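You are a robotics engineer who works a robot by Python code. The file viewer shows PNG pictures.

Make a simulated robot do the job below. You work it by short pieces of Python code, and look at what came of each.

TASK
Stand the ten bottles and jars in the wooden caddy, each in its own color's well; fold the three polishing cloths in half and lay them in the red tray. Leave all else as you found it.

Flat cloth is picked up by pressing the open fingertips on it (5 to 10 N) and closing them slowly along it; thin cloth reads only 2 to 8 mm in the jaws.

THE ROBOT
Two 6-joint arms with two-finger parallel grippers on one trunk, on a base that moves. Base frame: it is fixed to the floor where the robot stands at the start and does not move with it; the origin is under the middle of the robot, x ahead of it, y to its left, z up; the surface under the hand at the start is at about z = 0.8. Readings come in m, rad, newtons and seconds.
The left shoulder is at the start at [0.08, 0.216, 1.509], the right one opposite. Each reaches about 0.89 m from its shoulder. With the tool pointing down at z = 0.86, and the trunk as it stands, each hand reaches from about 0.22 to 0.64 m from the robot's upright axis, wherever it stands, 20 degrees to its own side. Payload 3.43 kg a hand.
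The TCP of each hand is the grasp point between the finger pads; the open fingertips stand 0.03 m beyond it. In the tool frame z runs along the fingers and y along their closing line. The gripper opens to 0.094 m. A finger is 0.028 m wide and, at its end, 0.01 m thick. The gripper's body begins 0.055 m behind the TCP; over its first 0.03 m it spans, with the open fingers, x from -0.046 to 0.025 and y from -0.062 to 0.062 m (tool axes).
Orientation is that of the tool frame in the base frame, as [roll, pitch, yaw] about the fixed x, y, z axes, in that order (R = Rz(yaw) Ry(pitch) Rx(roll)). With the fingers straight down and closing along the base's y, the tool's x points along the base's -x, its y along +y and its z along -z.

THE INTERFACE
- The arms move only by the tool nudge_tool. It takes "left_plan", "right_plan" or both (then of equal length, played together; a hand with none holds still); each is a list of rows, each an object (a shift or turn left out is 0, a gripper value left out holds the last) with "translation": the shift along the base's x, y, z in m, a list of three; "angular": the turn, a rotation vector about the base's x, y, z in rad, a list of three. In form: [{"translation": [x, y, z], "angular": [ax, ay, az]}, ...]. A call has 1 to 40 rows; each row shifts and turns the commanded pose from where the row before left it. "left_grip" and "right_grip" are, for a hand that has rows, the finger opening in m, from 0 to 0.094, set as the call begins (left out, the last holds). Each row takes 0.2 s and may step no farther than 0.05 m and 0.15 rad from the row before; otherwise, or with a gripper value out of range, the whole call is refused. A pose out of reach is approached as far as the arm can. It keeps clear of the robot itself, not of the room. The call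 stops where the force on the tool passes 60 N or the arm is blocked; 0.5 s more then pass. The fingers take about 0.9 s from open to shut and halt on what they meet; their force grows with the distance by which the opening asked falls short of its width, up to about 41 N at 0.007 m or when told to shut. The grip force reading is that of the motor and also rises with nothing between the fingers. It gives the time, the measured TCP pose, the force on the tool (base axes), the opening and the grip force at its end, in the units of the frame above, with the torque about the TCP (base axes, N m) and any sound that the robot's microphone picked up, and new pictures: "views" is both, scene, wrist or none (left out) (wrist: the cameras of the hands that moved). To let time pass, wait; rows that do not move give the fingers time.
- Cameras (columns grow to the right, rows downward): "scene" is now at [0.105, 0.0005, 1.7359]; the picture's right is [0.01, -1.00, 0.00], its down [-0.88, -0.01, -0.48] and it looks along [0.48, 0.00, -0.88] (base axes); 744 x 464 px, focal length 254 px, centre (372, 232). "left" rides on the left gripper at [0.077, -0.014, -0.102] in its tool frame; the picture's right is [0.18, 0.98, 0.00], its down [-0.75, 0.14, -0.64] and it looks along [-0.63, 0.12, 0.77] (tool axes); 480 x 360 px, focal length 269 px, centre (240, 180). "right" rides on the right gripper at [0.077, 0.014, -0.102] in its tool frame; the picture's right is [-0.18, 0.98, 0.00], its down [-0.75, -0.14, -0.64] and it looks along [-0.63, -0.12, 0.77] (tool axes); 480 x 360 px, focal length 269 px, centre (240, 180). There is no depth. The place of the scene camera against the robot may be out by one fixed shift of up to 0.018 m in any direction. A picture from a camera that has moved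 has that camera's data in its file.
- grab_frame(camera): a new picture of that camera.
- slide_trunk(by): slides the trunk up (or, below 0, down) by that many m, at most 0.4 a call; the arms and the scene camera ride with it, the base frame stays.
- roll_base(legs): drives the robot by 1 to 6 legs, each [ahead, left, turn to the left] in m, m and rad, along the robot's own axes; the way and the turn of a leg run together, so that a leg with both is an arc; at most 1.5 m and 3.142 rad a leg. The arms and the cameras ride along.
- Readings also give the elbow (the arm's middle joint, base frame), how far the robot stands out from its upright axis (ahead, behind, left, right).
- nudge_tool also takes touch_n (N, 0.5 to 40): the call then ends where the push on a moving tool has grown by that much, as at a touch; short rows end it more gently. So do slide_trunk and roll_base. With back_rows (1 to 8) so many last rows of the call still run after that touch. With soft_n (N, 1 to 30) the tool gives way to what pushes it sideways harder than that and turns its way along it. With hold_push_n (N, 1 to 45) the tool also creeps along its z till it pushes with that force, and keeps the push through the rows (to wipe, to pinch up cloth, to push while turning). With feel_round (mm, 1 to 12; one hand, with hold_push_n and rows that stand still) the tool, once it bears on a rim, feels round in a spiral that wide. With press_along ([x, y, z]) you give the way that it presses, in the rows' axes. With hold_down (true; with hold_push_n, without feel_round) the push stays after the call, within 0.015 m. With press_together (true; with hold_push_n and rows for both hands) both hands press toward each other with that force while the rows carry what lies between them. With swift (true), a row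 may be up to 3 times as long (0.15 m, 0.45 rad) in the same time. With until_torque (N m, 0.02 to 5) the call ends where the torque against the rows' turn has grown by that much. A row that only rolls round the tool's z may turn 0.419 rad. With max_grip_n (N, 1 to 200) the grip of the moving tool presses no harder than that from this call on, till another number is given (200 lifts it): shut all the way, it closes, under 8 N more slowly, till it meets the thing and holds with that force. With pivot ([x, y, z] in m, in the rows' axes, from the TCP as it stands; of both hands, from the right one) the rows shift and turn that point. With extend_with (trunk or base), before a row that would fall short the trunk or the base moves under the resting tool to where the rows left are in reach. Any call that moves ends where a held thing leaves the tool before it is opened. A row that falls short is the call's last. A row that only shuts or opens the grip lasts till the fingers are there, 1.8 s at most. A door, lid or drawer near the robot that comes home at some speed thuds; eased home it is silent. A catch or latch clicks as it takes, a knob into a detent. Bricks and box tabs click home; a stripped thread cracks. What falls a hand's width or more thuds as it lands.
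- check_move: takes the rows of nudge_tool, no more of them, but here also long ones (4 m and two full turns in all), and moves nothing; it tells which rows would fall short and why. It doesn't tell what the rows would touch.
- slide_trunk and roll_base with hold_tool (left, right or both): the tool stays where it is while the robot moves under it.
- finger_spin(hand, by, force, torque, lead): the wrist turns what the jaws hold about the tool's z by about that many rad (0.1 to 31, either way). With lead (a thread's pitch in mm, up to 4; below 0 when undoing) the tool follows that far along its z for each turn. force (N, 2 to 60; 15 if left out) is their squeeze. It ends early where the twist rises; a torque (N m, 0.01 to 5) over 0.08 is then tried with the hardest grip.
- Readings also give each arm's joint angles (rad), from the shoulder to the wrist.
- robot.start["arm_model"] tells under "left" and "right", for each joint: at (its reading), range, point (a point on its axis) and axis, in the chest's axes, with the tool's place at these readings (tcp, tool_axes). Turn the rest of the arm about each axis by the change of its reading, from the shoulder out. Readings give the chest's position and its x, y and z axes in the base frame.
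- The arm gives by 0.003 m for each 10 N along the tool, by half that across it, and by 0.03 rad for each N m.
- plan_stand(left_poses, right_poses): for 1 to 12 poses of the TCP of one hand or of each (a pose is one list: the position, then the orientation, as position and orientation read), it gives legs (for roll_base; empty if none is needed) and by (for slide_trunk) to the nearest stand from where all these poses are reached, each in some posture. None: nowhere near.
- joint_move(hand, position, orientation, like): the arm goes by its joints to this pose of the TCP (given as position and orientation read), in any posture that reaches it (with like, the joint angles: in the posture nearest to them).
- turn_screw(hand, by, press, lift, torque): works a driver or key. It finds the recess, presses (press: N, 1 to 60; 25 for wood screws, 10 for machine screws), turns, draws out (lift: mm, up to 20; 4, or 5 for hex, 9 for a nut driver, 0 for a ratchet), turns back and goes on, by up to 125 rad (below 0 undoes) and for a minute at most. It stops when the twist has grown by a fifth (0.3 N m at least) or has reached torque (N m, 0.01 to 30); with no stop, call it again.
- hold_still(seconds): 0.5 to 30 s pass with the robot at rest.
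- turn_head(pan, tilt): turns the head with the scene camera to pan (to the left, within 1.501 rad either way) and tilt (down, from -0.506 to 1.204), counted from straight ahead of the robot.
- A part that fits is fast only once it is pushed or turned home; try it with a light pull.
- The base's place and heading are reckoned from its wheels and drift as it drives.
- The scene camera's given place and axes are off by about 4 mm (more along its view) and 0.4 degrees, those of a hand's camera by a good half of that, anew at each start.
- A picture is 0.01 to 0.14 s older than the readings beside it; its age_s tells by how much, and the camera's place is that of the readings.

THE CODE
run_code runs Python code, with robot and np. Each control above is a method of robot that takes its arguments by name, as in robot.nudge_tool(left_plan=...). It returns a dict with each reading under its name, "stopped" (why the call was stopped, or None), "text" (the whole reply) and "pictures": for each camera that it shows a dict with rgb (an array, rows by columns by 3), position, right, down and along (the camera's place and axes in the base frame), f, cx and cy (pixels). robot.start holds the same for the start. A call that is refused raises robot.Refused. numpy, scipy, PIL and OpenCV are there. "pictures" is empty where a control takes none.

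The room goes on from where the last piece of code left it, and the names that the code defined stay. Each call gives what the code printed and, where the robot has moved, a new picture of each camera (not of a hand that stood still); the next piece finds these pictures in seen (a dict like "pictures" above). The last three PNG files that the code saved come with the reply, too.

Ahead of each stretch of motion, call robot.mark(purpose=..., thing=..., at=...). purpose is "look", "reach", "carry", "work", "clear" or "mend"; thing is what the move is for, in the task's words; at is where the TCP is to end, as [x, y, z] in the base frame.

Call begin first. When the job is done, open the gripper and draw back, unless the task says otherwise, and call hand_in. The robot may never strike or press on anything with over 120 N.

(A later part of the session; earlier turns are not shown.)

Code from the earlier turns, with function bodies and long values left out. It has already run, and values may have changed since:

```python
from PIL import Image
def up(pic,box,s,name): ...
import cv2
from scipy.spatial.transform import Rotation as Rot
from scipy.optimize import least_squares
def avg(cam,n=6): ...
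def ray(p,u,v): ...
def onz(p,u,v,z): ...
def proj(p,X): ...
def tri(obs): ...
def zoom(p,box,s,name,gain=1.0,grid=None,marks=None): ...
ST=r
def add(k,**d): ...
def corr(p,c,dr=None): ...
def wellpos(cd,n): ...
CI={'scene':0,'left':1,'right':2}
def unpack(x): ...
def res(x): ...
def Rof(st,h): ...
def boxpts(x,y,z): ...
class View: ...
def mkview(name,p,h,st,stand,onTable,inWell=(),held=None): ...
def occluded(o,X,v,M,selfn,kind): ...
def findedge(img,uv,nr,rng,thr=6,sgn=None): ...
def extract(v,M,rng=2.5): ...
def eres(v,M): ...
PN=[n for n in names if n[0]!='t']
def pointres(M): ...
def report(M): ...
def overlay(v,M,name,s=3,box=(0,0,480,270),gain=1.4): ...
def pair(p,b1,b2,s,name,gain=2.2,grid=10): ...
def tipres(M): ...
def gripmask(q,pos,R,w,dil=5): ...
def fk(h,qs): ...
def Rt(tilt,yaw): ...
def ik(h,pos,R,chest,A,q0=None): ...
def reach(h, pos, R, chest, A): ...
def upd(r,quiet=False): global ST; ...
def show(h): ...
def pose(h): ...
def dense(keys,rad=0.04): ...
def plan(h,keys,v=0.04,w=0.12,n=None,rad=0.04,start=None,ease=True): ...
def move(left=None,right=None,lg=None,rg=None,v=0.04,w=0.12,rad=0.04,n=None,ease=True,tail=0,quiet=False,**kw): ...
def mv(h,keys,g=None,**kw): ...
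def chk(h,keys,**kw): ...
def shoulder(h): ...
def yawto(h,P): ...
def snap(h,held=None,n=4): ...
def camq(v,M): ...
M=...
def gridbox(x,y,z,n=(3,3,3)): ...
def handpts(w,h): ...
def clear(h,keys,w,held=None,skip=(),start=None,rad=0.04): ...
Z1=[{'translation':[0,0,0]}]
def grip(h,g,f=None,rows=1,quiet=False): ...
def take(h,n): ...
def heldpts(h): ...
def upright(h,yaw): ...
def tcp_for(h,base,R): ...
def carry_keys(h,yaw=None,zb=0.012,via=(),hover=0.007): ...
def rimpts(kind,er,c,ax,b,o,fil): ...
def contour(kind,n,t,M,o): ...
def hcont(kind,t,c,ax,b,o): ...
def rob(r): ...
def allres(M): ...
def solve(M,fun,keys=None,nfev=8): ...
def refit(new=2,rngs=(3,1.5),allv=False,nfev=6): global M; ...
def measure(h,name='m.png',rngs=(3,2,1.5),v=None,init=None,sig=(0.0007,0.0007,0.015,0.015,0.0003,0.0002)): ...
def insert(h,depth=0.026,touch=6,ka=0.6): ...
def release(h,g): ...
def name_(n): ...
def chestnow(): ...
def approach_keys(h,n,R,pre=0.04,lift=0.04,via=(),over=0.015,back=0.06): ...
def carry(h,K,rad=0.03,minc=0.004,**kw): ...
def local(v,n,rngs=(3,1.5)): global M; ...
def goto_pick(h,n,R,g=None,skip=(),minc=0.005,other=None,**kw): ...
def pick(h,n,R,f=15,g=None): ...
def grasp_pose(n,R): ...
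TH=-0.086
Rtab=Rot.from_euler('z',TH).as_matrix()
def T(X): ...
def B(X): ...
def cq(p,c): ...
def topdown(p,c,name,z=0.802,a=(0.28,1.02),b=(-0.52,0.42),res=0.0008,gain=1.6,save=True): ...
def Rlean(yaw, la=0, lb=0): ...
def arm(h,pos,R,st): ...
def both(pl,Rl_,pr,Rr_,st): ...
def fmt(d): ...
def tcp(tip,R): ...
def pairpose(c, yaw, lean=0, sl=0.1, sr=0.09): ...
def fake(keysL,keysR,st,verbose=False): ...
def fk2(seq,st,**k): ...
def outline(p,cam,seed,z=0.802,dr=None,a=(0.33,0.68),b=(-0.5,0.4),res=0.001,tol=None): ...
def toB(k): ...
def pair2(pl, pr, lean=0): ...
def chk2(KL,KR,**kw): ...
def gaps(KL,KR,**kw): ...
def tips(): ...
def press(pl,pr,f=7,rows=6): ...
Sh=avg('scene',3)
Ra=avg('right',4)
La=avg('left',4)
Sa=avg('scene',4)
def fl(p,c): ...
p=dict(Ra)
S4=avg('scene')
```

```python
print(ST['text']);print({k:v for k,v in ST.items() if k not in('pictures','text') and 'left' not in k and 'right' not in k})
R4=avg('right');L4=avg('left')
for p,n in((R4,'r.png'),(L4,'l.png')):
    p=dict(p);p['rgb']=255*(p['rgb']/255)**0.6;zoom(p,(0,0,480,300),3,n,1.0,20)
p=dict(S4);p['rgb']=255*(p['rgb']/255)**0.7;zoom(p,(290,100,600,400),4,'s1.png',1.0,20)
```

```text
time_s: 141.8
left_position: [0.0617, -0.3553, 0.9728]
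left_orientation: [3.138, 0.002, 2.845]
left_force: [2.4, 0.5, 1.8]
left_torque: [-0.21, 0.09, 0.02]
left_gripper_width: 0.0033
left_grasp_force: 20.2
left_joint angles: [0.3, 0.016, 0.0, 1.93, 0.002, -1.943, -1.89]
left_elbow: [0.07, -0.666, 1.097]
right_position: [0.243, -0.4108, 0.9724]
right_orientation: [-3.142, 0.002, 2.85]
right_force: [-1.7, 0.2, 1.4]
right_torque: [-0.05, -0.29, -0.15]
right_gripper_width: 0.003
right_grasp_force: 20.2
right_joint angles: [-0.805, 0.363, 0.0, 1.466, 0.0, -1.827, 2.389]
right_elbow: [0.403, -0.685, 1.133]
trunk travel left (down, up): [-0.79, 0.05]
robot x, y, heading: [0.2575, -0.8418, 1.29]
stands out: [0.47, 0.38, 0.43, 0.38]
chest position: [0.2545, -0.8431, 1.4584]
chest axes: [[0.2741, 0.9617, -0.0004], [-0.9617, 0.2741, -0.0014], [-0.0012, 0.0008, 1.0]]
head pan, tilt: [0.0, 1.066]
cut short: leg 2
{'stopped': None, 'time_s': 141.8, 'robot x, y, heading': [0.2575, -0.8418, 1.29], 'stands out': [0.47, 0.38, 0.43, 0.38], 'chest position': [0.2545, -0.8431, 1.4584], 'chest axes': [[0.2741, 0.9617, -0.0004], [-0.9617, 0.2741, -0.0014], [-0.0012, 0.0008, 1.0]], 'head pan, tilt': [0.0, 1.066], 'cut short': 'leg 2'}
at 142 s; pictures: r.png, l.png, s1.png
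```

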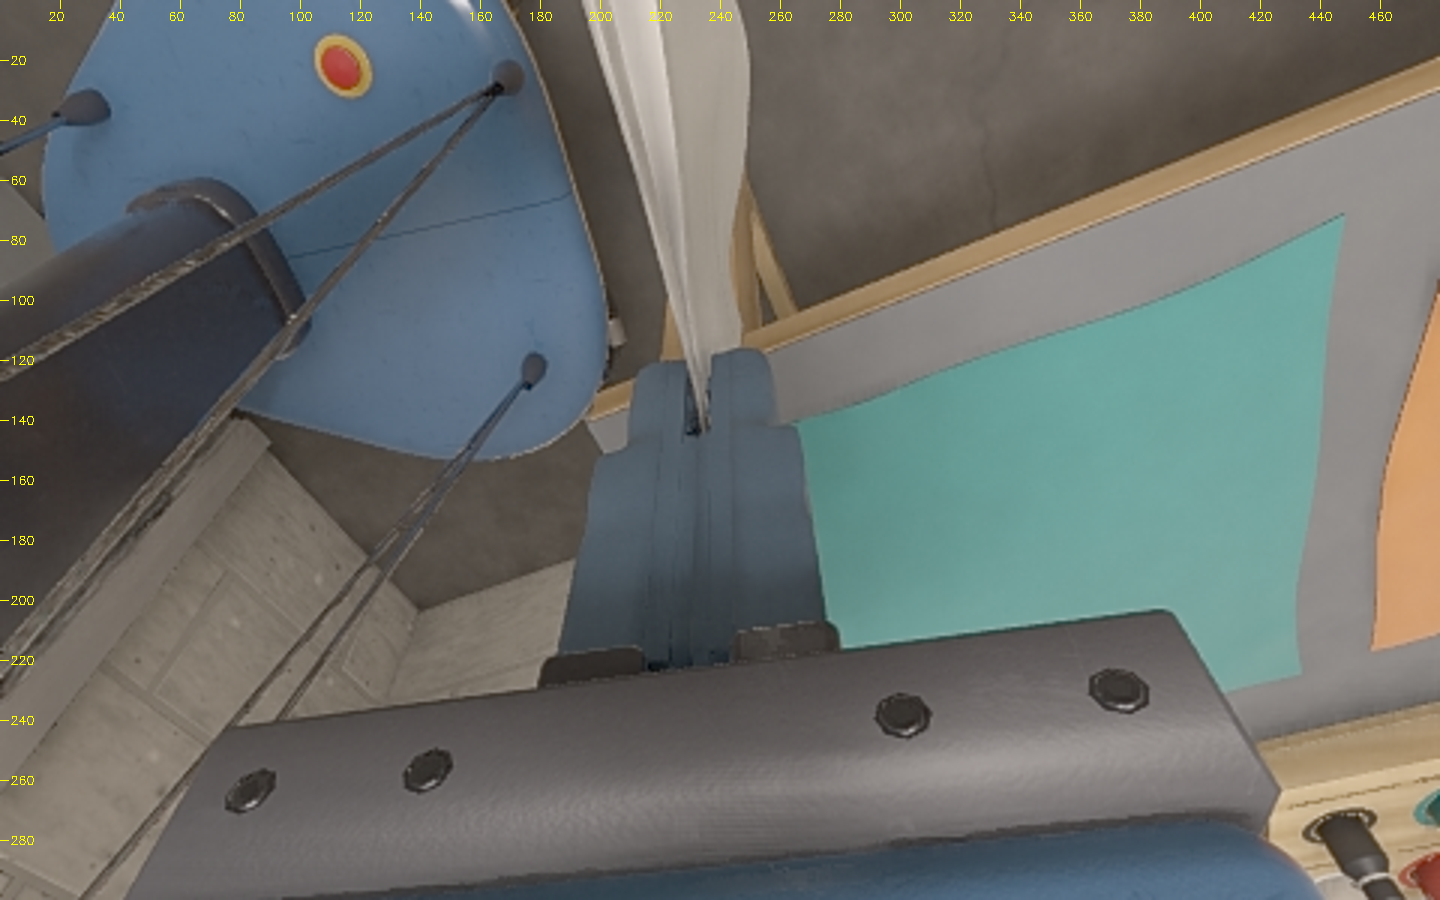

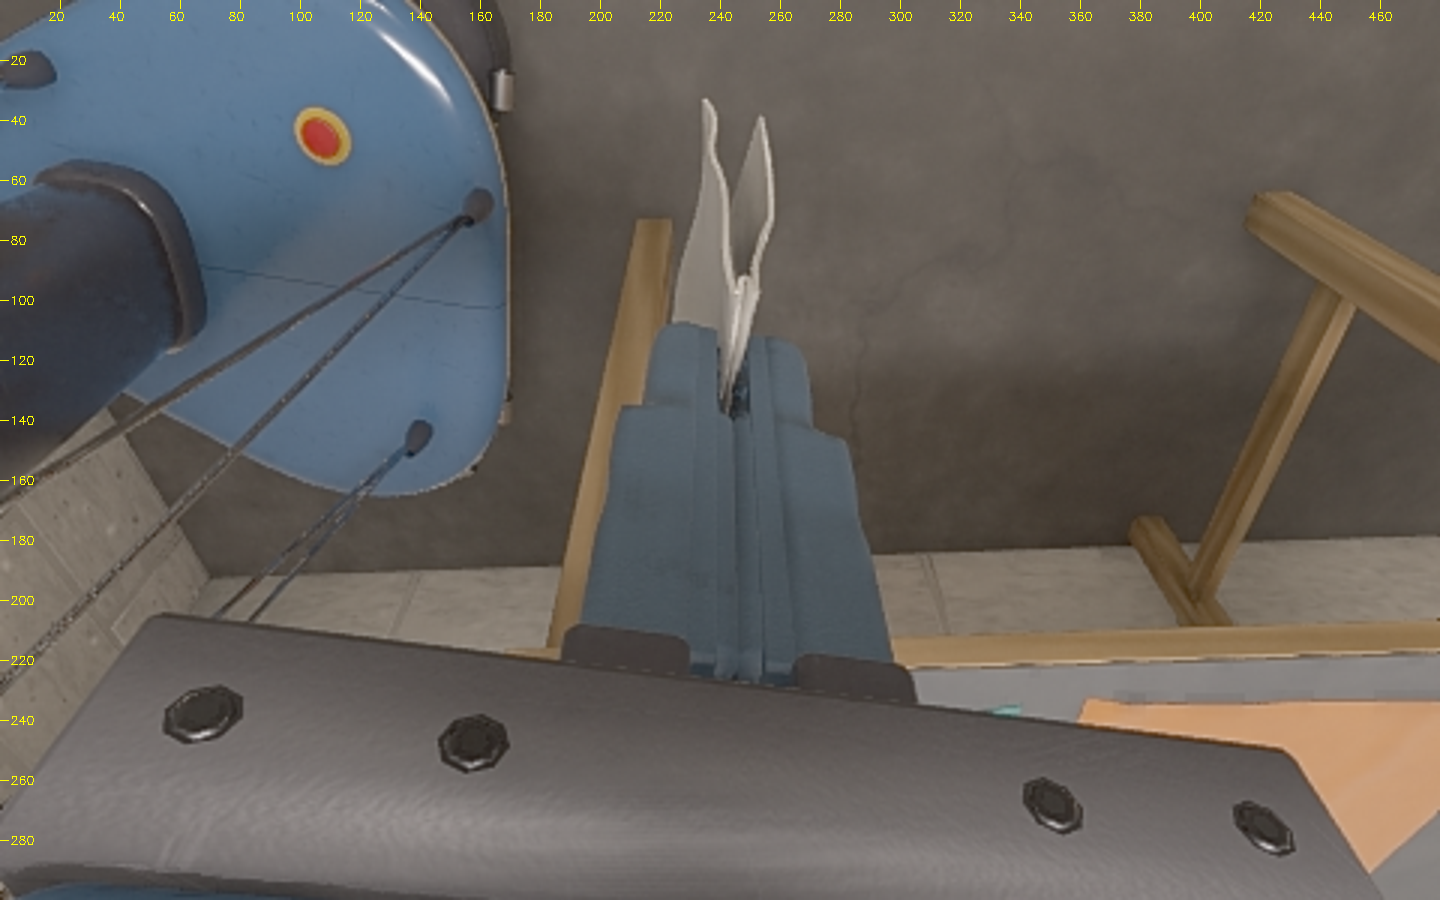

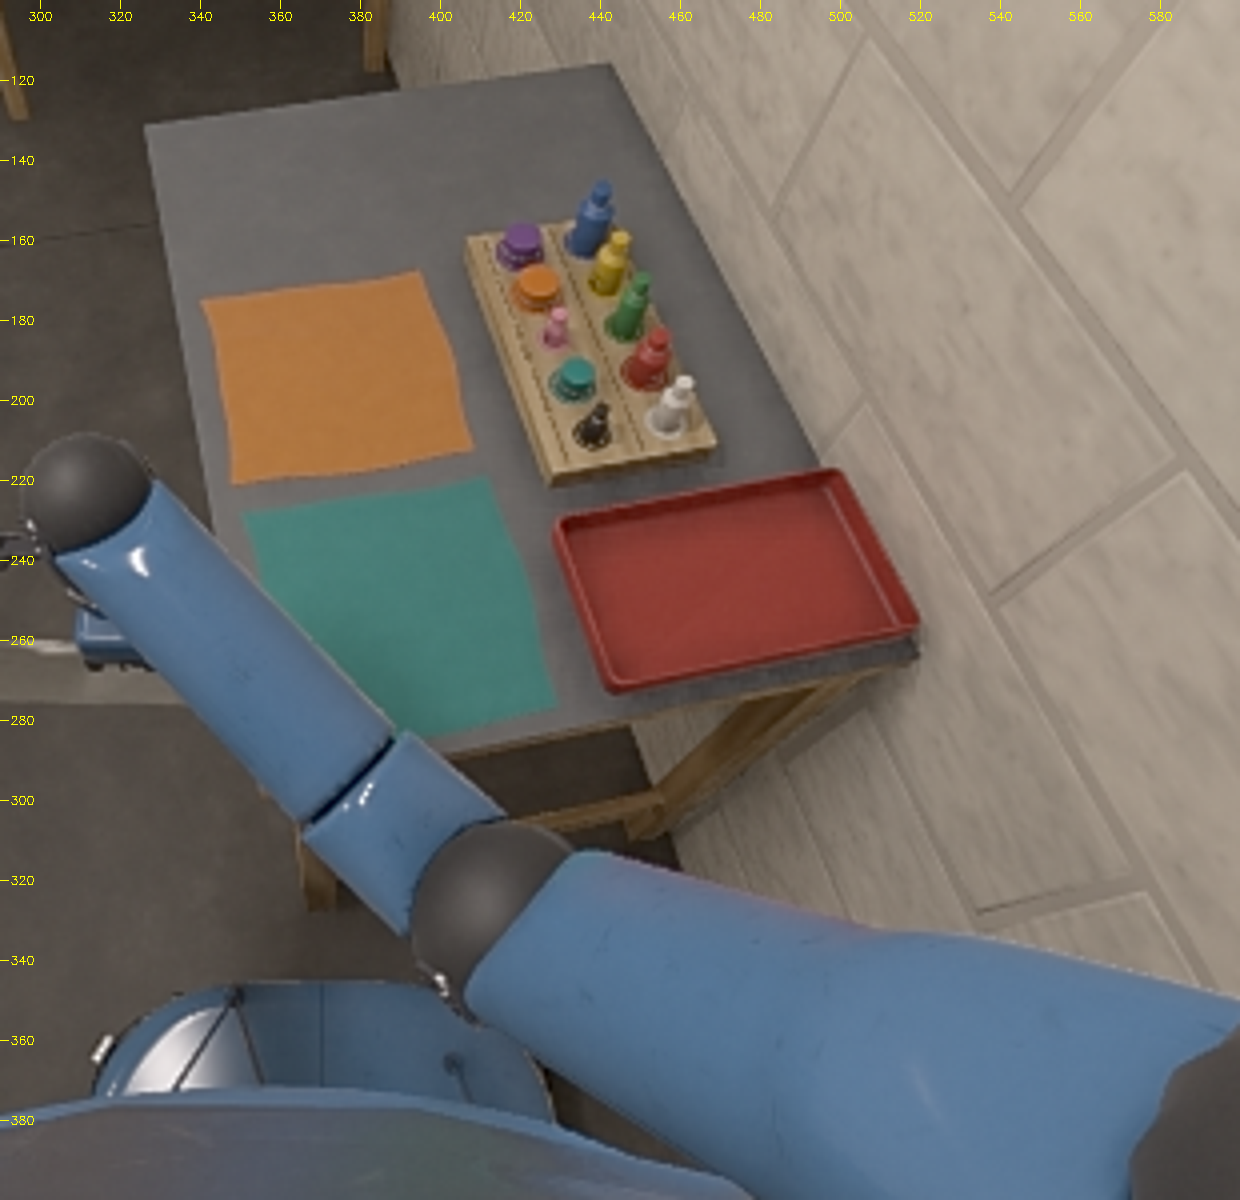

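```python
TH0=-0.086;Rtab0=Rot.from_euler('z',TH0).as_matrix()
FE={n:M['p_'+n]@Rtab0 for n in PN}
ORG=np.zeros(3)
def T(X): return (np.asarray(X,float)-ORG)@Rtab
def B(X): return np.asarray(X,float)@Rtab.T+ORG
def Bv(X): return np.asarray(X,float)@Rtab.T
def register(obs):
    global TH,Rtab,ORG
    def f(x):
        Rz=Rot.from_euler('z',x[2]).as_matrix()
        return np.concatenate([(proj(q,Rz@FE[n]+[x[0],x[1],0])-[u,v])/s for q,n,u,v,s in obs])
    s=least_squares(f,[ORG[0],ORG[1],TH],loss='soft_l1',x_scale=0.01);TH=s.x[2];ORG=np.array([s.x[0],s.x[1],0]);Rtab=Rot.from_euler('z',TH).as_matrix()
    print('table frame',s.x,'res',s.fun.round(1))
def where():
    c=np.array(ST['robot x, y, heading']);p=T([c[0],c[1],0]);ax=ST['chest axes'][0];hd=np.arctan2(ax[1],ax[0])-TH;print('robot in table frame',p[:2],'heading',round(hd,3),round(c[2]-TH,3),'chest',T(ST['chest position']));return p,hd
q4=cq(S4,'scene');qr=cq(R4,'right');ql=cq(L4,'left')
register([(q4,'g_oNL',340.2,175,0.5),(q4,'g_oFL',394.6,167.7,0.5),(q4,'g_oFR',408.2,212.3,0.5),(q4,'g_oNR',348,221,0.5),(q4,'g_tNL',351,228,0.5),(q4,'g_tFL',412,219,0.5),(q4,'g_tFR',429,276.7,0.5),(q4,'g_tabFL',442.6,116,0.5),(q4,'cNR',428,218.3,0.5),(q4,'cFR',469,211,0.5),(q4,'cNL',406.3,159.2,0.5),
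 (qr,'g_tNL',448,71,1.5),(qr,'g_tFL',433.5,224.5,1.5),(qr,'g_oFR',457,216.5,1.5)])
p0,hd=where()
for n,q,u,v in(('frame1',qr,81,139),('frame2',qr,90,147),('wall',qr,110,174),('corner',qr,139,203),('wall',ql,50,153),('corner',ql,70,192),('leg',ql,212,73),('leg',ql,223.5,73),('leg',q4,367,327.5),('leg',q4,374,327.5),('legfar',q4,452,310),('backwall',q4,458,310)): print(n,T(onz(q,u,v,0)))
Rh=Rot.from_euler('z',hd).as_matrix()
for n,ob in dict(button=[(qr,114.5,22),(ql,107.5,45)],mountL=[(qr,169,26),(ql,159.5,68),(q4,349,349)],mountR=[(qr,178,123),(ql,139.5,145.5),(q4,402.5,365.5)],wheelL=[(ql,167.5,30),(q4,315.5,362.5)],wheelR=[(qr,205,110),(ql,169,137),(q4,400,346)]).items():
    X,e=tri(ob);print(n,(T(X)-p0)@Rh)
```

```text
table frame [-0.0281  0.0047 -0.0724] res [  0.3   0.2   0.4  -0.    1.2   0.5   0.3   1.2  -0.8   0.5  -0.1   0.3   1.9   1.   -0.7  -1.1   1.1   0.2   1.2   0.3   0.4   0.7   3.  -11.3   0.8  -5.4
   1.6  -5.2]
robot in table frame [ 0.3461 -0.8236] heading 1.366 1.362 chest [ 0.3432 -0.8251  1.4584]
frame1 [ 0.5393 -1.292   0.    ]
frame2 [ 0.5899 -1.2854  0.    ]
wall [ 0.7579 -1.3093  0.    ]
corner [ 0.989  -1.3011  0.    ]
wall [ 0.7322 -1.2797  0.    ]
corner [ 0.984  -1.2964  0.    ]
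leg [ 0.3912 -0.4674  0.    ]
leg [ 0.3931 -0.4226  0.    ]
leg [ 0.3783 -0.4585  0.    ]
leg [ 0.4211 -0.4672  0.    ]
legfar [ 0.9358 -0.4636  0.    ]
backwall [ 0.9737 -0.4714  0.    ]
button [0.0727 0.1429 0.2519]
mountL [0.2229 0.1187 0.2982]
mountR [ 0.1542 -0.1406  0.312 ]
wheelL [0.2055 0.2512 0.3308]
wheelR [ 0.2399 -0.1375  0.251 ]
at 142 s; pictures: none, as the robot has not moved
```

```python
SOFF=np.zeros(3)
def cq(p,c):
    q=corr(p,M['C'][CI[c]])
    if c=='scene': q['position']=q['position']+SOFF
    return q
sobs=[('g_oNL',340.2,175),('g_oFL',394.6,167.7),('g_oFR',408.2,212.3),('g_oNR',348,221),('g_tNL',351,228),('g_tFL',412,219),('g_tFR',429,276.7),('g_tabFL',442.6,116),('cNR',428,218.3),('cFR',469,211),('cNL',406.3,159.2)]
wobs=[(qr,'g_tNL',448,71),(qr,'g_tFL',433.5,224.5),(qr,'g_oFR',457,216.5),(ql,'g_oNR',361.5,233.3),(ql,'g_tNL',340,235)]
def f(x):
    Rz=Rot.from_euler('z',x[2]).as_matrix();o=np.array([x[0],x[1],0]);q=dict(q4);q['position']=q4['position']+x[3:6]
    return np.concatenate([(proj(q,Rz@FE[n]+o)-[u,v])/0.4 for n,u,v in sobs]+[(proj(qq,Rz@FE[n]+o)-[u,v])/1.5 for qq,n,u,v in wobs])
s=least_squares(f,[0,0,TH,0,0,0],loss='soft_l1',x_scale=0.01);print(s.x,s.fun.round(1))
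TH=s.x[2];ORG=np.array([s.x[0],s.x[1],0]);Rtab=Rot.from_euler('z',TH).as_matrix();SOFF=s.x[3:6].copy()
p0,hd=where();q4=cq(S4,'scene')
for n,q,u,v in(('frame1',qr,81,139),('frame2',qr,90,147),('wall',qr,110,174),('corner',qr,139,203),('wall',ql,50,153),('corner',ql,70,192),('leg',ql,212,73),('leg',ql,223.5,73),('leg',q4,367,327.5),('leg',q4,374,327.5),('legfar',q4,452,310),('backwall',q4,458,310)): print(n,T(onz(q,u,v,0)))
Rh=Rot.from_euler('z',hd).as_matrix()
for n,ob in dict(button=[(qr,114.5,22),(ql,107.5,45)],mountL=[(qr,169,26),(ql,159.5,68),(q4,349,349)],mountR=[(qr,178,123),(ql,139.5,145.5),(q4,402.5,365.5)],wheelL=[(ql,167.5,30),(q4,315.5,362.5)]).items():
    X,e=tri(ob);print(n,(T(X)-p0)@Rh)
for z in (0.25,0.3):
    print([((T(onz(qr,u,v,z))-p0)@Rh)[:2].round(3).tolist() for u,v in((191,65),(203,115),(195,140),(165,153),(80,138),(14,60),(20,35),(36,1))])
topdown(S4,'scene','s1.png')
```

```text
[-0.0108  0.002  -0.0754  0.0165 -0.0079  0.0036] [ 0.7 -0.2  0.2 -0.1  0.6  0.2  0.1  0.5 -1.3 -0.4 -1.1 -0.1  0.6 -0.  -0.9 -0.7  0.1 -0.3 -0.1  0.2  0.2  1.   0.3  0.3 -1.  -0.6 -0.7 -0.1  0.5 -0.1  0.6
  0.4]
robot in table frame [ 0.3311 -0.8212] heading 1.369 1.365 chest [ 0.3282 -0.8227  1.4584]
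frame1 [ 0.5257 -1.289   0.    ]
frame2 [ 0.5763 -1.2822  0.    ]
wall [ 0.7444 -1.3056  0.    ]
corner [ 0.9755 -1.2967  0.    ]
wall [ 0.7185 -1.2761  0.    ]
corner [ 0.9704 -1.292   0.    ]
leg [ 0.3752 -0.4648  0.    ]
leg [ 0.3769 -0.42    0.    ]
leg [ 0.3792 -0.4621  0.    ]
leg [ 0.4221 -0.4707  0.    ]
legfar [ 0.9379 -0.4656  0.    ]
backwall [ 0.976  -0.4732  0.    ]
button [0.0727 0.1429 0.2519]
mountL [0.2182 0.1091 0.2709]
mountR [ 0.1477 -0.1574  0.2871]
wheelL [0.2012 0.2421 0.2962]
[[0.239, -0.005], [0.229, -0.167], [0.173, -0.254], [0.047, -0.286], [-0.224, -0.165], [-0.263, 0.111], [-0.2, 0.165], [-0.103, 0.226]]
[[0.251, 0.008], [0.241, -0.144], [0.189, -0.226], [0.07, -0.256], [-0.185, -0.142], [-0.222, 0.117], [-0.162, 0.168], [-0.071, 0.225]]
at 142 s; pictures: s1.png
```

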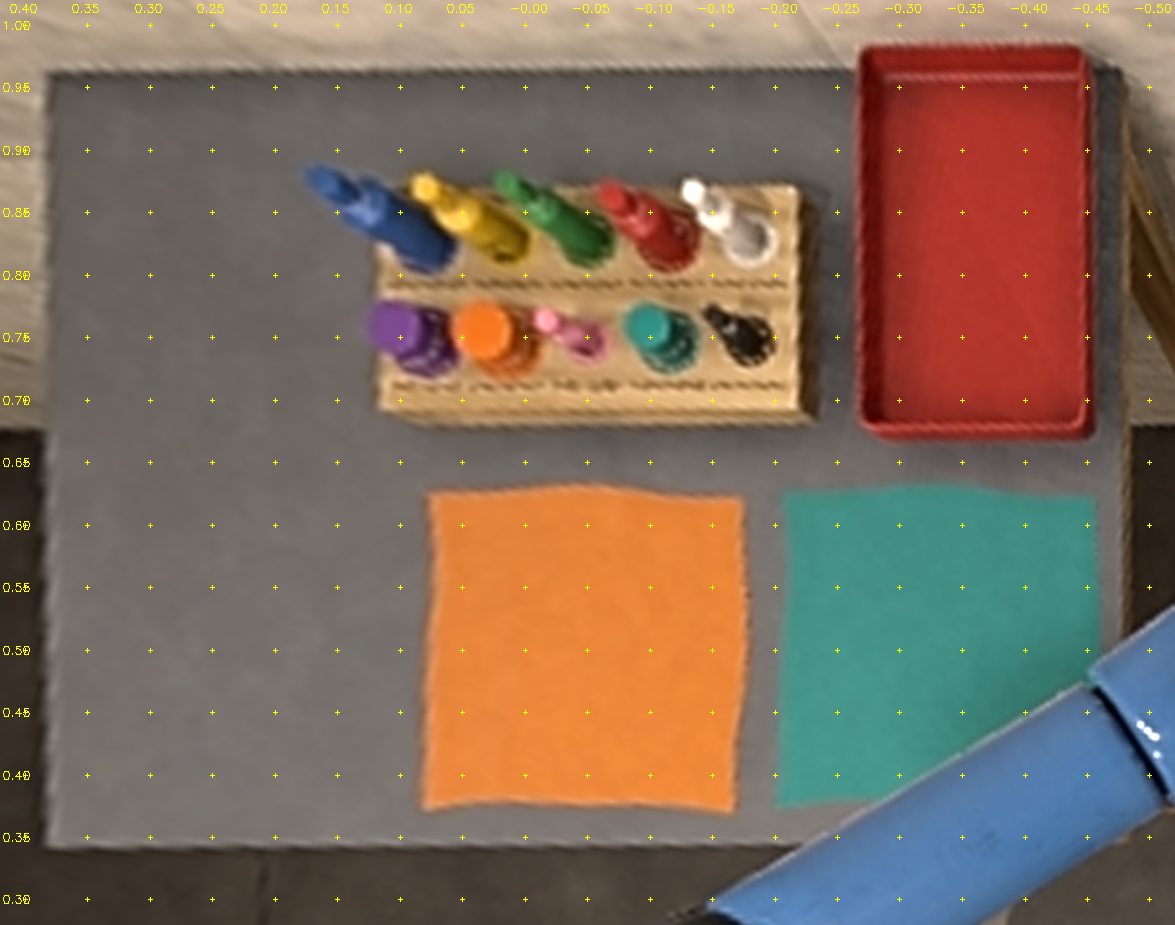

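```python
def fake(keysL,keysR,st,verbose=False):
    ch,A=chestnow();As=Rot.from_euler('z',st[2]).as_matrix();c=np.array([st[0],st[1],st[3]]);a={}
    for h,K in(('left',keysL),('right',keysR)):
        P,R=pose(h);rows=[]
        K2=[(ch+A@[0.5,0.1 if h=='left' else -0.09,-0.5],A@Rlean(-np.pi/2,0,0))]+[(ch+A@As.T@(p-c),A@As.T@Rk) for p,Rk in K]
        for p2,R2 in K2:
            rows.append({'translation':(p2-P).tolist(),'angular':Rot.from_matrix(R2@R.T).as_rotvec().tolist()});P,R=p2,R2
        a[h+'_plan']=rows
    t=robot.check_move(**a)['text'];import re
    return 'ok' if t.startswith('every') else ' | '.join(re.sub(r'; (no clear|another|the last|with ext).*','',l).replace(' hand would fall short','').replace("the arm would meet the robot's body",'body') for l in t.split('\n'))
H=np.pi/2
for a0,b0,hh in [(0.56,-0.745,H),(0.58,-0.745,H),(0.55,-0.78,H-0.1),(0.55,-0.78,H-0.18),(0.56,-0.79,H-0.12)]:
    print((a0,b0,round(hh,2)),'orange',fk2([pairpose([0.497,-0.045,0.85],H),pairpose([0.497,-0.045,0.80],H)],(a0,b0,hh,1.235)))
    for zs in (1.40,1.458):
        print('    ',zs,[(ln,fk2([pairpose([0.8075,-0.30,0.9],H,5),pairpose([0.8075,-0.405,0.81],H,ln)],(a0,b0,hh,zs))) for ln in (0,15,25)])
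```

```text
(0.56, -0.745, 1.57) orange ok
     1.4 [(0, 'ok'), (15, 'left: row 3 (row 3: body; short by 0.036 m and 0.035 rad | right: row 3 (row 3: body; short by 0.01 m and 0.017 rad'), (25, 'left: row 3 (row 3: body; short by 0.062 m and 0.157 rad | right: row 3 (row 3: body; short by 0.04 m and 0.087 rad')]
     1.458 [(0, 'ok'), (15, 'left: row 3 (row 3: body; short by 0.037 m and 0.052 rad | right: row 3 (row 3: body; short by 0.006 m and 0.0 rad'), (25, 'left: row 3 (row 3: body; short by 0.062 m and 0.157 rad | right: row 3 (row 3: body; short by 0.039 m and 0.087 rad')]
(0.58, -0.745, 1.57) orange ok
     1.4 [(0, 'ok'), (15, 'left: row 3 (row 3: body; short by 0.024 m and 0.035 rad | right: row 3 (row 3: body; short by 0.006 m and 0.0 rad'), (25, 'left: row 3 (row 3: body; short by 0.051 m and 0.122 rad | right: row 3 (row 3: body; short by 0.037 m and 0.087 rad')]
     1.458 [(0, 'ok'), (15, 'left: row 3 (row 3: body; short by 0.024 m and 0.035 rad'), (25, 'left: row 3 (row 3: body; short by 0.051 m and 0.122 rad | right: row 3 (row 3: body; short by 0.034 m and 0.087 rad')]
(0.55, -0.78, 1.47) orange right: row 2, 3 (row 2: the arm is stretched; short by 0.044 m and 0.017 rad
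     1.4 [(0, 'ok'), (15, 'ok'), (25, 'left: row 3 (row 3: body; short by 0.011 m and 0.017 rad')]
     1.458 [(0, 'ok'), (15, 'ok'), (25, 'left: row 3 (row 3: body; short by 0.011 m and 0.017 rad')]
(0.55, -0.78, 1.39) orange right: row 2, 3 (row 2: the arm is stretched; short by 0.069 m and 0.035 rad
     1.4 [(0, 'ok'), (15, 'ok'), (25, 'ok')]
     1.458 [(0, 'ok'), (15, 'ok'), (25, 'ok')]
(0.56, -0.79, 1.45) orange right: row 2, 3 (row 2: the arm is stretched; short by 0.067 m and 0.017 rad
     1.4 [(0, 'ok'), (15, 'ok'), (25, 'ok')]
     1.458 [(0, 'ok'), (15, 'ok'), (25, 'ok')]
at 142 s; pictures: scene
```

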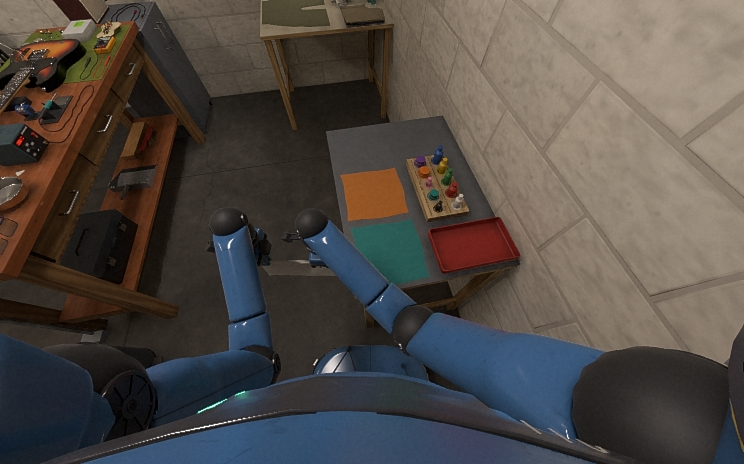

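```python
def leg_to(a,b,hd1):
    p,hd=where();d=np.array([a,b])-p[:2];dh=hd1-hd;m=hd+dh/2;k=(dh/2)/np.sin(dh/2) if abs(dh)>1e-6 else 1
    return [float(k*(d[0]*np.cos(m)+d[1]*np.sin(m))),float(k*(-d[0]*np.sin(m)+d[1]*np.cos(m))),float(dh)]
lg_=leg_to(0.55,-0.79,1.38);print(lg_)
upd(robot.roll_base(legs=[lg_]));show('left');show('right');where();print(ST['stands out']);tips()
S5=avg('scene');R5=avg('right');L5=avg('left');topdown(S5,'scene','s1.png')
zoom(R5,(0,0,480,300),3,'r.png',1.5,20);zoom(L5,(0,0,480,300),3,'l.png',1.5,20)
```

```text
robot in table frame [ 0.3311 -0.8212] heading 1.369 1.365 chest [ 0.3282 -0.8227  1.4584]
[0.07330851993699238, -0.20861580787351883, 0.011483791257808074]
t 144.7 stopped None chest [0.4833, -0.8308, 1.4584] []
  left [0.2825, -0.3453, 0.9737] [3.14, -0.002, 2.859] F [2.6, 0.7, -0.6] w 0.0033 g 20.4 q [0.3, 0.016, 0.0, 1.93, 0.0, -1.943, -1.89]
  right [0.4646, -0.3984, 0.9728] [-3.142, -0.003, 2.864] F [-0.5, 0.6, 0.4] w 0.003 g 20.5 q [-0.805, 0.363, 0.0, 1.466, 0.0, -1.827, 2.389]
robot in table frame [ 0.5524 -0.7948] heading 1.382 1.378 chest [ 0.5554 -0.7932  1.4584]
[0.47, 0.34, 0.42, 0.35]
tips {'left': array([ 0.3186, -0.3241,  0.9437]), 'right': array([ 0.5041, -0.3634,  0.9428])} span 0.1897
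at 145 s; pictures: scene, right, left, s1.png, r.png, l.png
```

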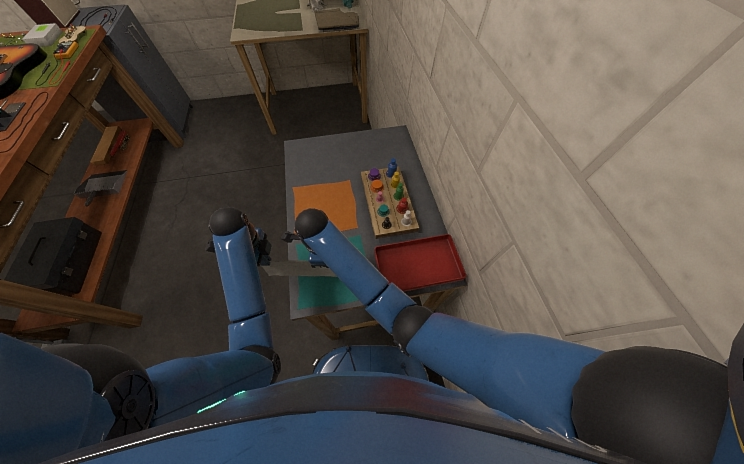

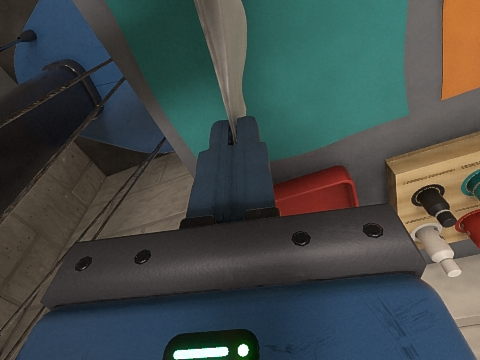

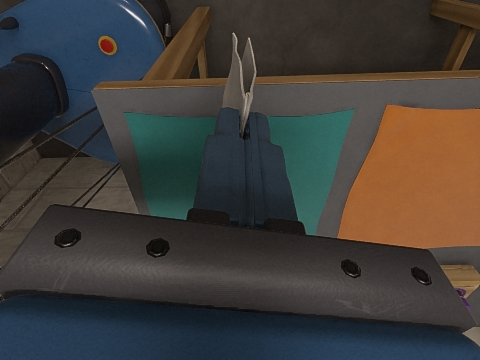

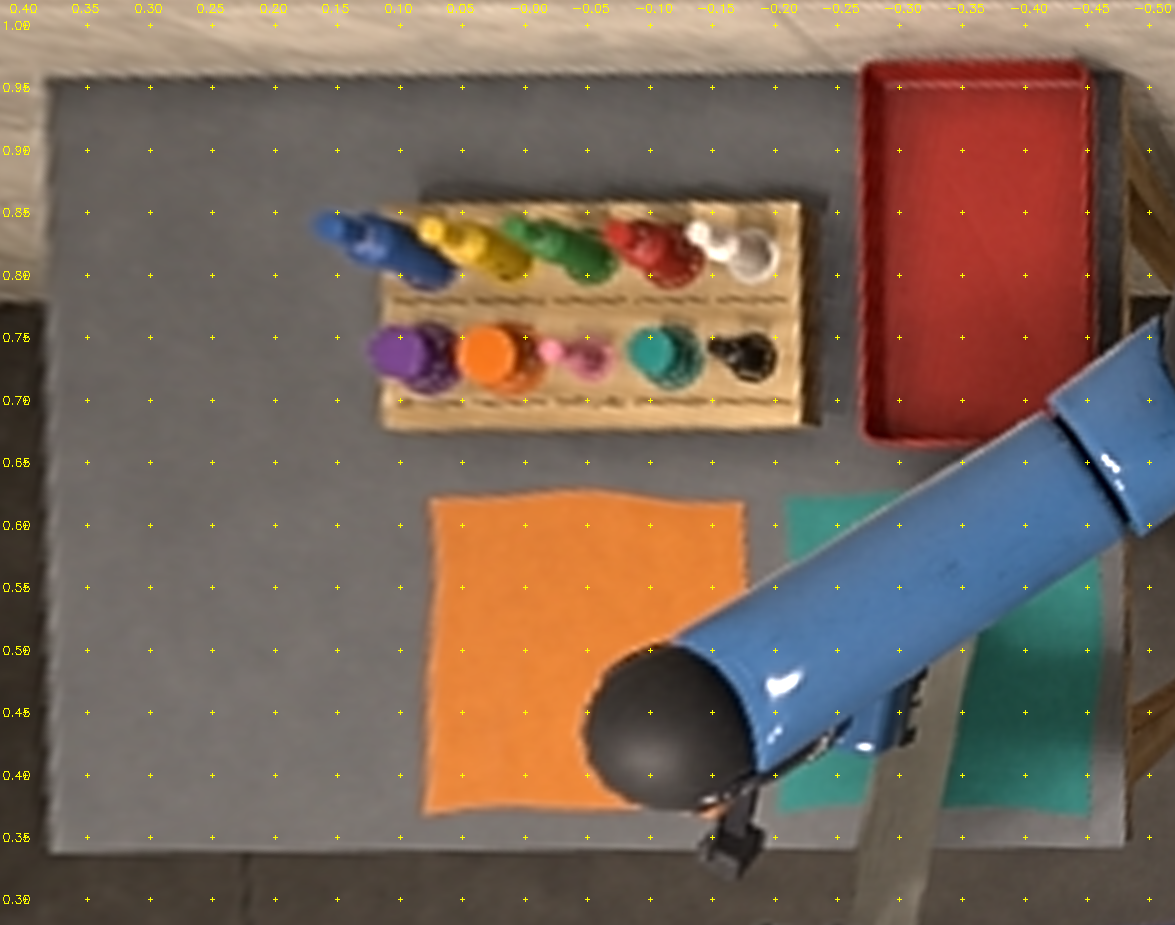

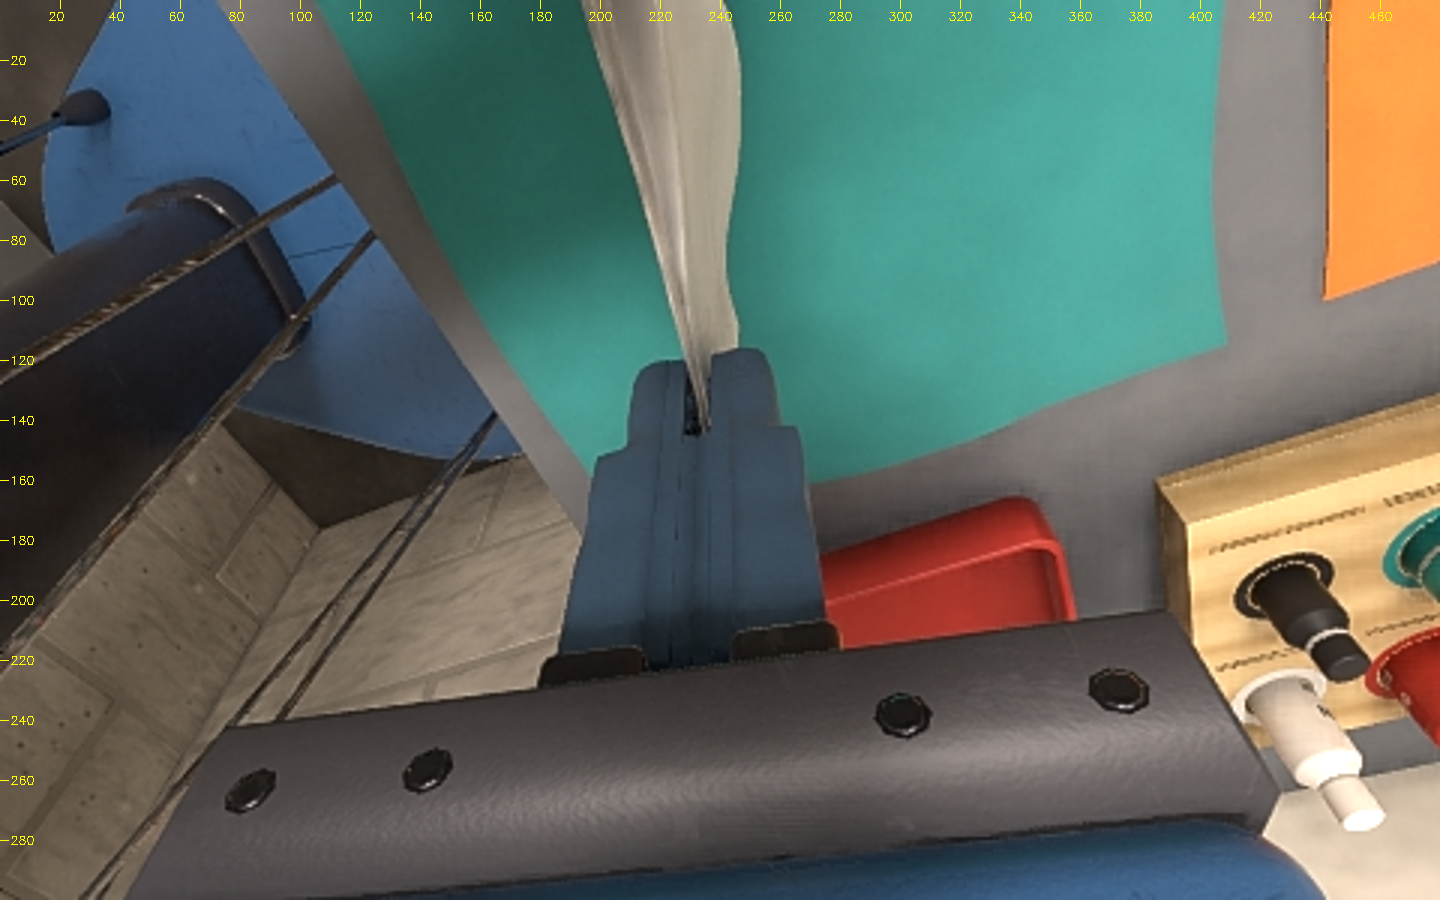

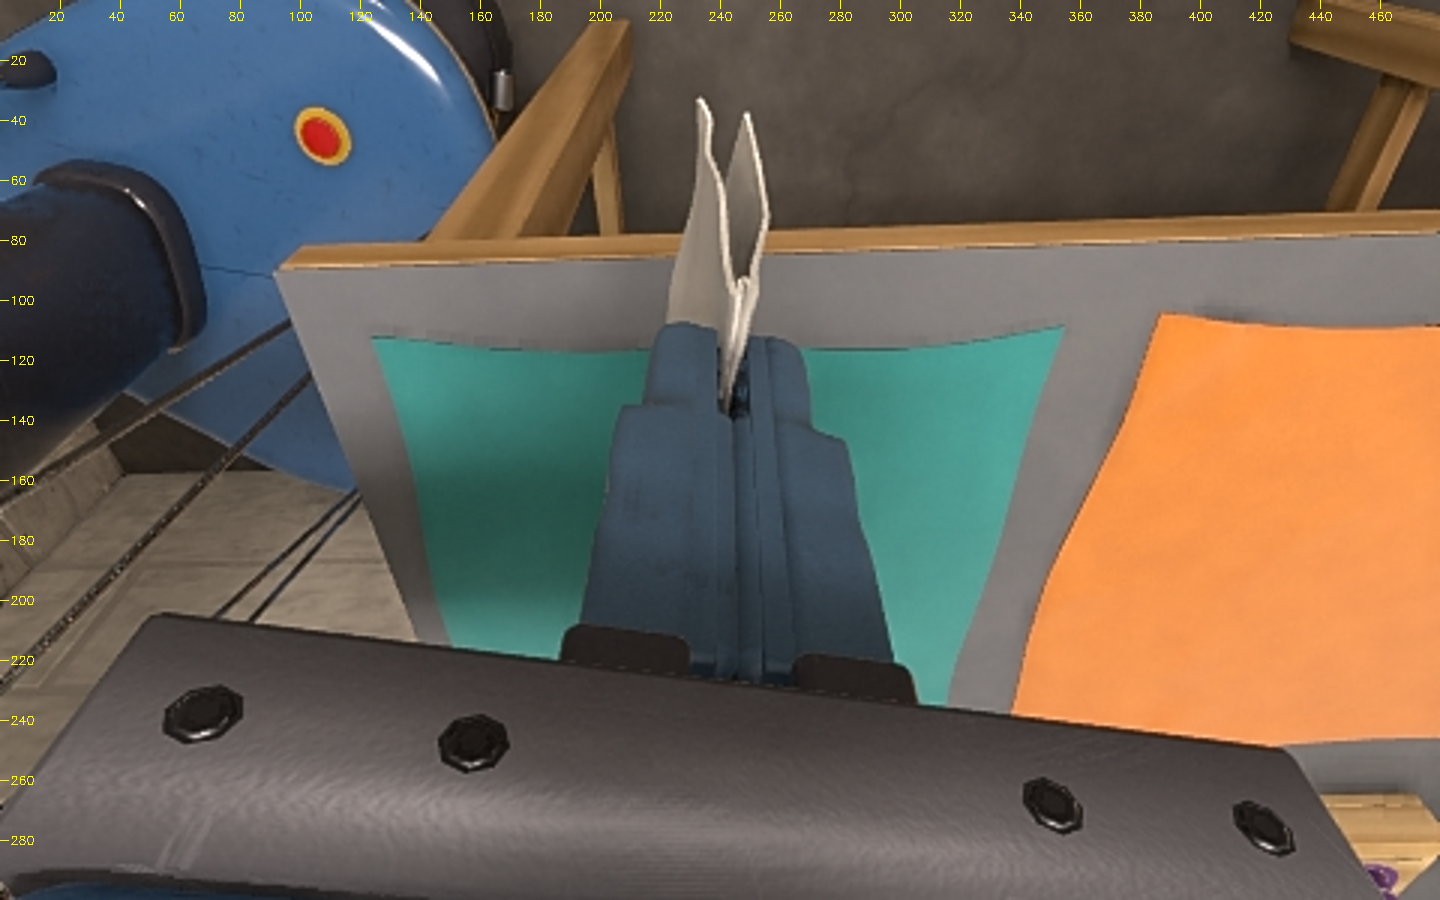

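```python
qr=cq(R5,'right');ql=cq(L5,'left')
register([(ql,'g_tNR',124,112.3,1.5),(ql,'g_tNL',355,108.3,1.5),(ql,'g_oNR',386.5,104.3,1.5),(qr,'g_tFL',409.3,114.7,1.5),(qr,'g_oFR',441.3,100,1.5),(qr,'bNR',385,159.5,1.5),(qr,'cNR',396,174,1.5)])
where()
def duo_state():
    (Pl,Rl),(Pr,Rr)=pose('left'),pose('right');tl=T(Pl+0.03*Rl[:,2]);tr=T(Pr+0.03*Rr[:,2]);d=tl-tr;yaw=np.arctan2(-d[0],d[1])
    z=Rot.from_euler('z',-yaw).as_matrix()@Rtab.T@(Rl[:,2]+Rr[:,2]);return np.r_[(tl+tr)/2,yaw,np.degrees(np.arctan2(z[0],-z[2]))],np.linalg.norm(d)
def duo_pose(s,span):
    Z=Rot.from_euler('z',s[3]).as_matrix();R=Z@Rlean(-np.pi/2,s[4],0)
    return [(B(tcp(s[:3]+sg*Z@[0,span/2,0],R)),Rtab@R) for sg in(1,-1)]
def duo_rows(keys,v=0.03,span=None,rad=0.03,ease=True,w=0.1):
    s0,sp=duo_state();span=span or sp
    K=[s0]+[np.array(k,float) for k in keys];P,Rs=dense([(k[:3],Rot.from_euler('ZY',[k[3],np.radians(k[4])]).as_matrix()) for k in K],rad)
    E=Rs.as_euler('ZYX');S_=np.c_[P,E[:,0],np.degrees(E[:,1])]
    ds=np.maximum(np.linalg.norm(np.diff(P,axis=0),axis=1)/v,(Rs[1:]*Rs[:-1].inv()).magnitude()/w)+1e-9;L=np.r_[0,np.cumsum(ds)]
    prof=lambda n:np.minimum(1,np.minimum((np.arange(n)+1)/3,(n-np.arange(n))/3.5)) if ease else np.ones(n)
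    m=1
    while prof(m).sum()<L[-1]: m+=1
    t=np.cumsum(prof(m))/prof(m).sum()*L[-1];SS=np.c_[[np.interp(t,L,S_[:,i]) for i in range(5)]].T
    prev=[pose('left'),pose('right')];rows=[[],[]]
    for s in SS:
        for i,(p,R) in enumerate(duo_pose(s,span)):
            rows[i].append({'translation':(p-prev[i][0]).tolist(),'angular':Rot.from_matrix(R@prev[i][1].T).as_rotvec().tolist()});prev[i]=(p,R)
    return dict(left_plan=rows[0],right_plan=rows[1])
def duo(keys,tail=0,kw={},**k):
    a=duo_rows(keys,**k);t=robot.check_move(**a)['text'];print(len(a['left_plan']),t);assert t.startswith('every')
    for h in a: a[h]=a[h]+Z1*tail
    upd(robot.nudge_tool(**a,**kw));show('left');show('right');tips()
print(duo_state())
AC=0.808;SPAN=0.189
keys=[[0.60,-0.325,0.953,H,4],[AC,-0.305,0.953,H,4],[AC,-0.297,0.917,H,4]]
lay=[[AC,-0.308,0.905,H,5],[AC,-0.328,0.896,H,8],[AC,-0.355,0.872,H,14],[AC,-0.385,0.838,H,21],[AC,-0.403,0.816,H,25]]
print(robot.check_move(**duo_rows(keys+lay+[[AC,-0.42,0.853,H,22],[AC,-0.41,0.92,H,10]],v=0.05))['text'])
```

```text
table frame [-0.0152 -0.0021 -0.0685] res [ 0.9  0.5 -0.1  0.6  0.1 -0.1 -0.9 -0.8 -0.2 -0.4 -0.3 -0.7  0.1  0.2]
robot in table frame [ 0.5511 -0.7942] heading 1.375 1.372 chest [ 0.5541 -0.7926  1.4584]
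(array([ 0.4131, -0.3422,  0.9433,  1.3554,  0.0567]), np.float64(0.1896561201280227))
every row is in reach
at 145 s; pictures: scene
```

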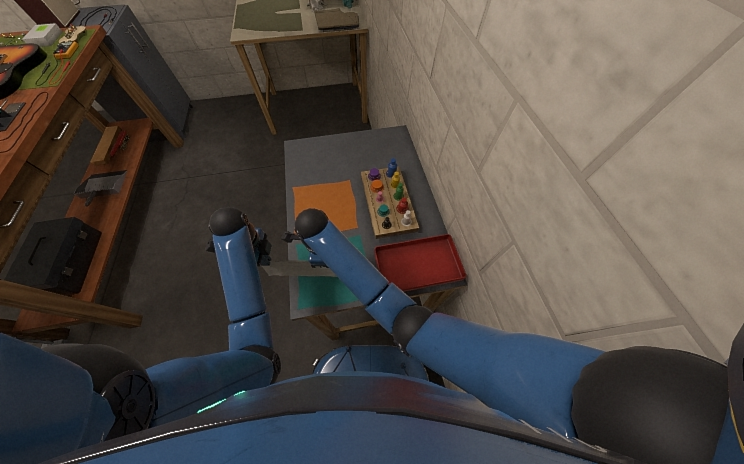

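```python
robot.mark(purpose="carry",thing="white polishing cloth",at=B([0.7135,-0.415,0.843]).tolist())
duo([[0.60,-0.325,0.953,H,4],[AC-0.002,-0.303,0.953,H,4],[AC-0.002,-0.300,0.935,H,4]],v=0.035,span=SPAN,tail=1)
S6=avg('scene',3);R6=avg('right',2);L6=avg('left',2)
zoom(S6,(350,170,520,340),6,'s1.png',1.5,20)
zoom(R6,(0,0,480,300),3,'r.png',1.5,20);zoom(L6,(0,0,480,300),3,'l.png',1.5,20)
```

```text
14 every row is in reach
t 148.9 stopped None chest [0.4805, -0.8309, 1.4584] []
  left [0.6716, -0.3523, 0.9644] [3.068, 0.0, 3.072] F [-1.5, 1.5, -1.6] w 0.0033 g 20.0 q [-0.588, 0.424, 0.0, 1.342, -0.052, -1.716, -0.798]
  right [0.86, -0.3658, 0.9647] [3.072, 0.0, 3.072] F [-0.9, 0.6, 0.6] w 0.003 g 20.4 q [0.072, 0.29, 0.0, 1.546, 0.019, -1.768, 1.309]
tips {'left': array([ 0.7092, -0.3002,  0.9345]), 'right': array([ 0.8981, -0.3008,  0.9348])} span 0.1889
at 150 s; pictures: scene, right, left, s1.png, r.png, l.png
```

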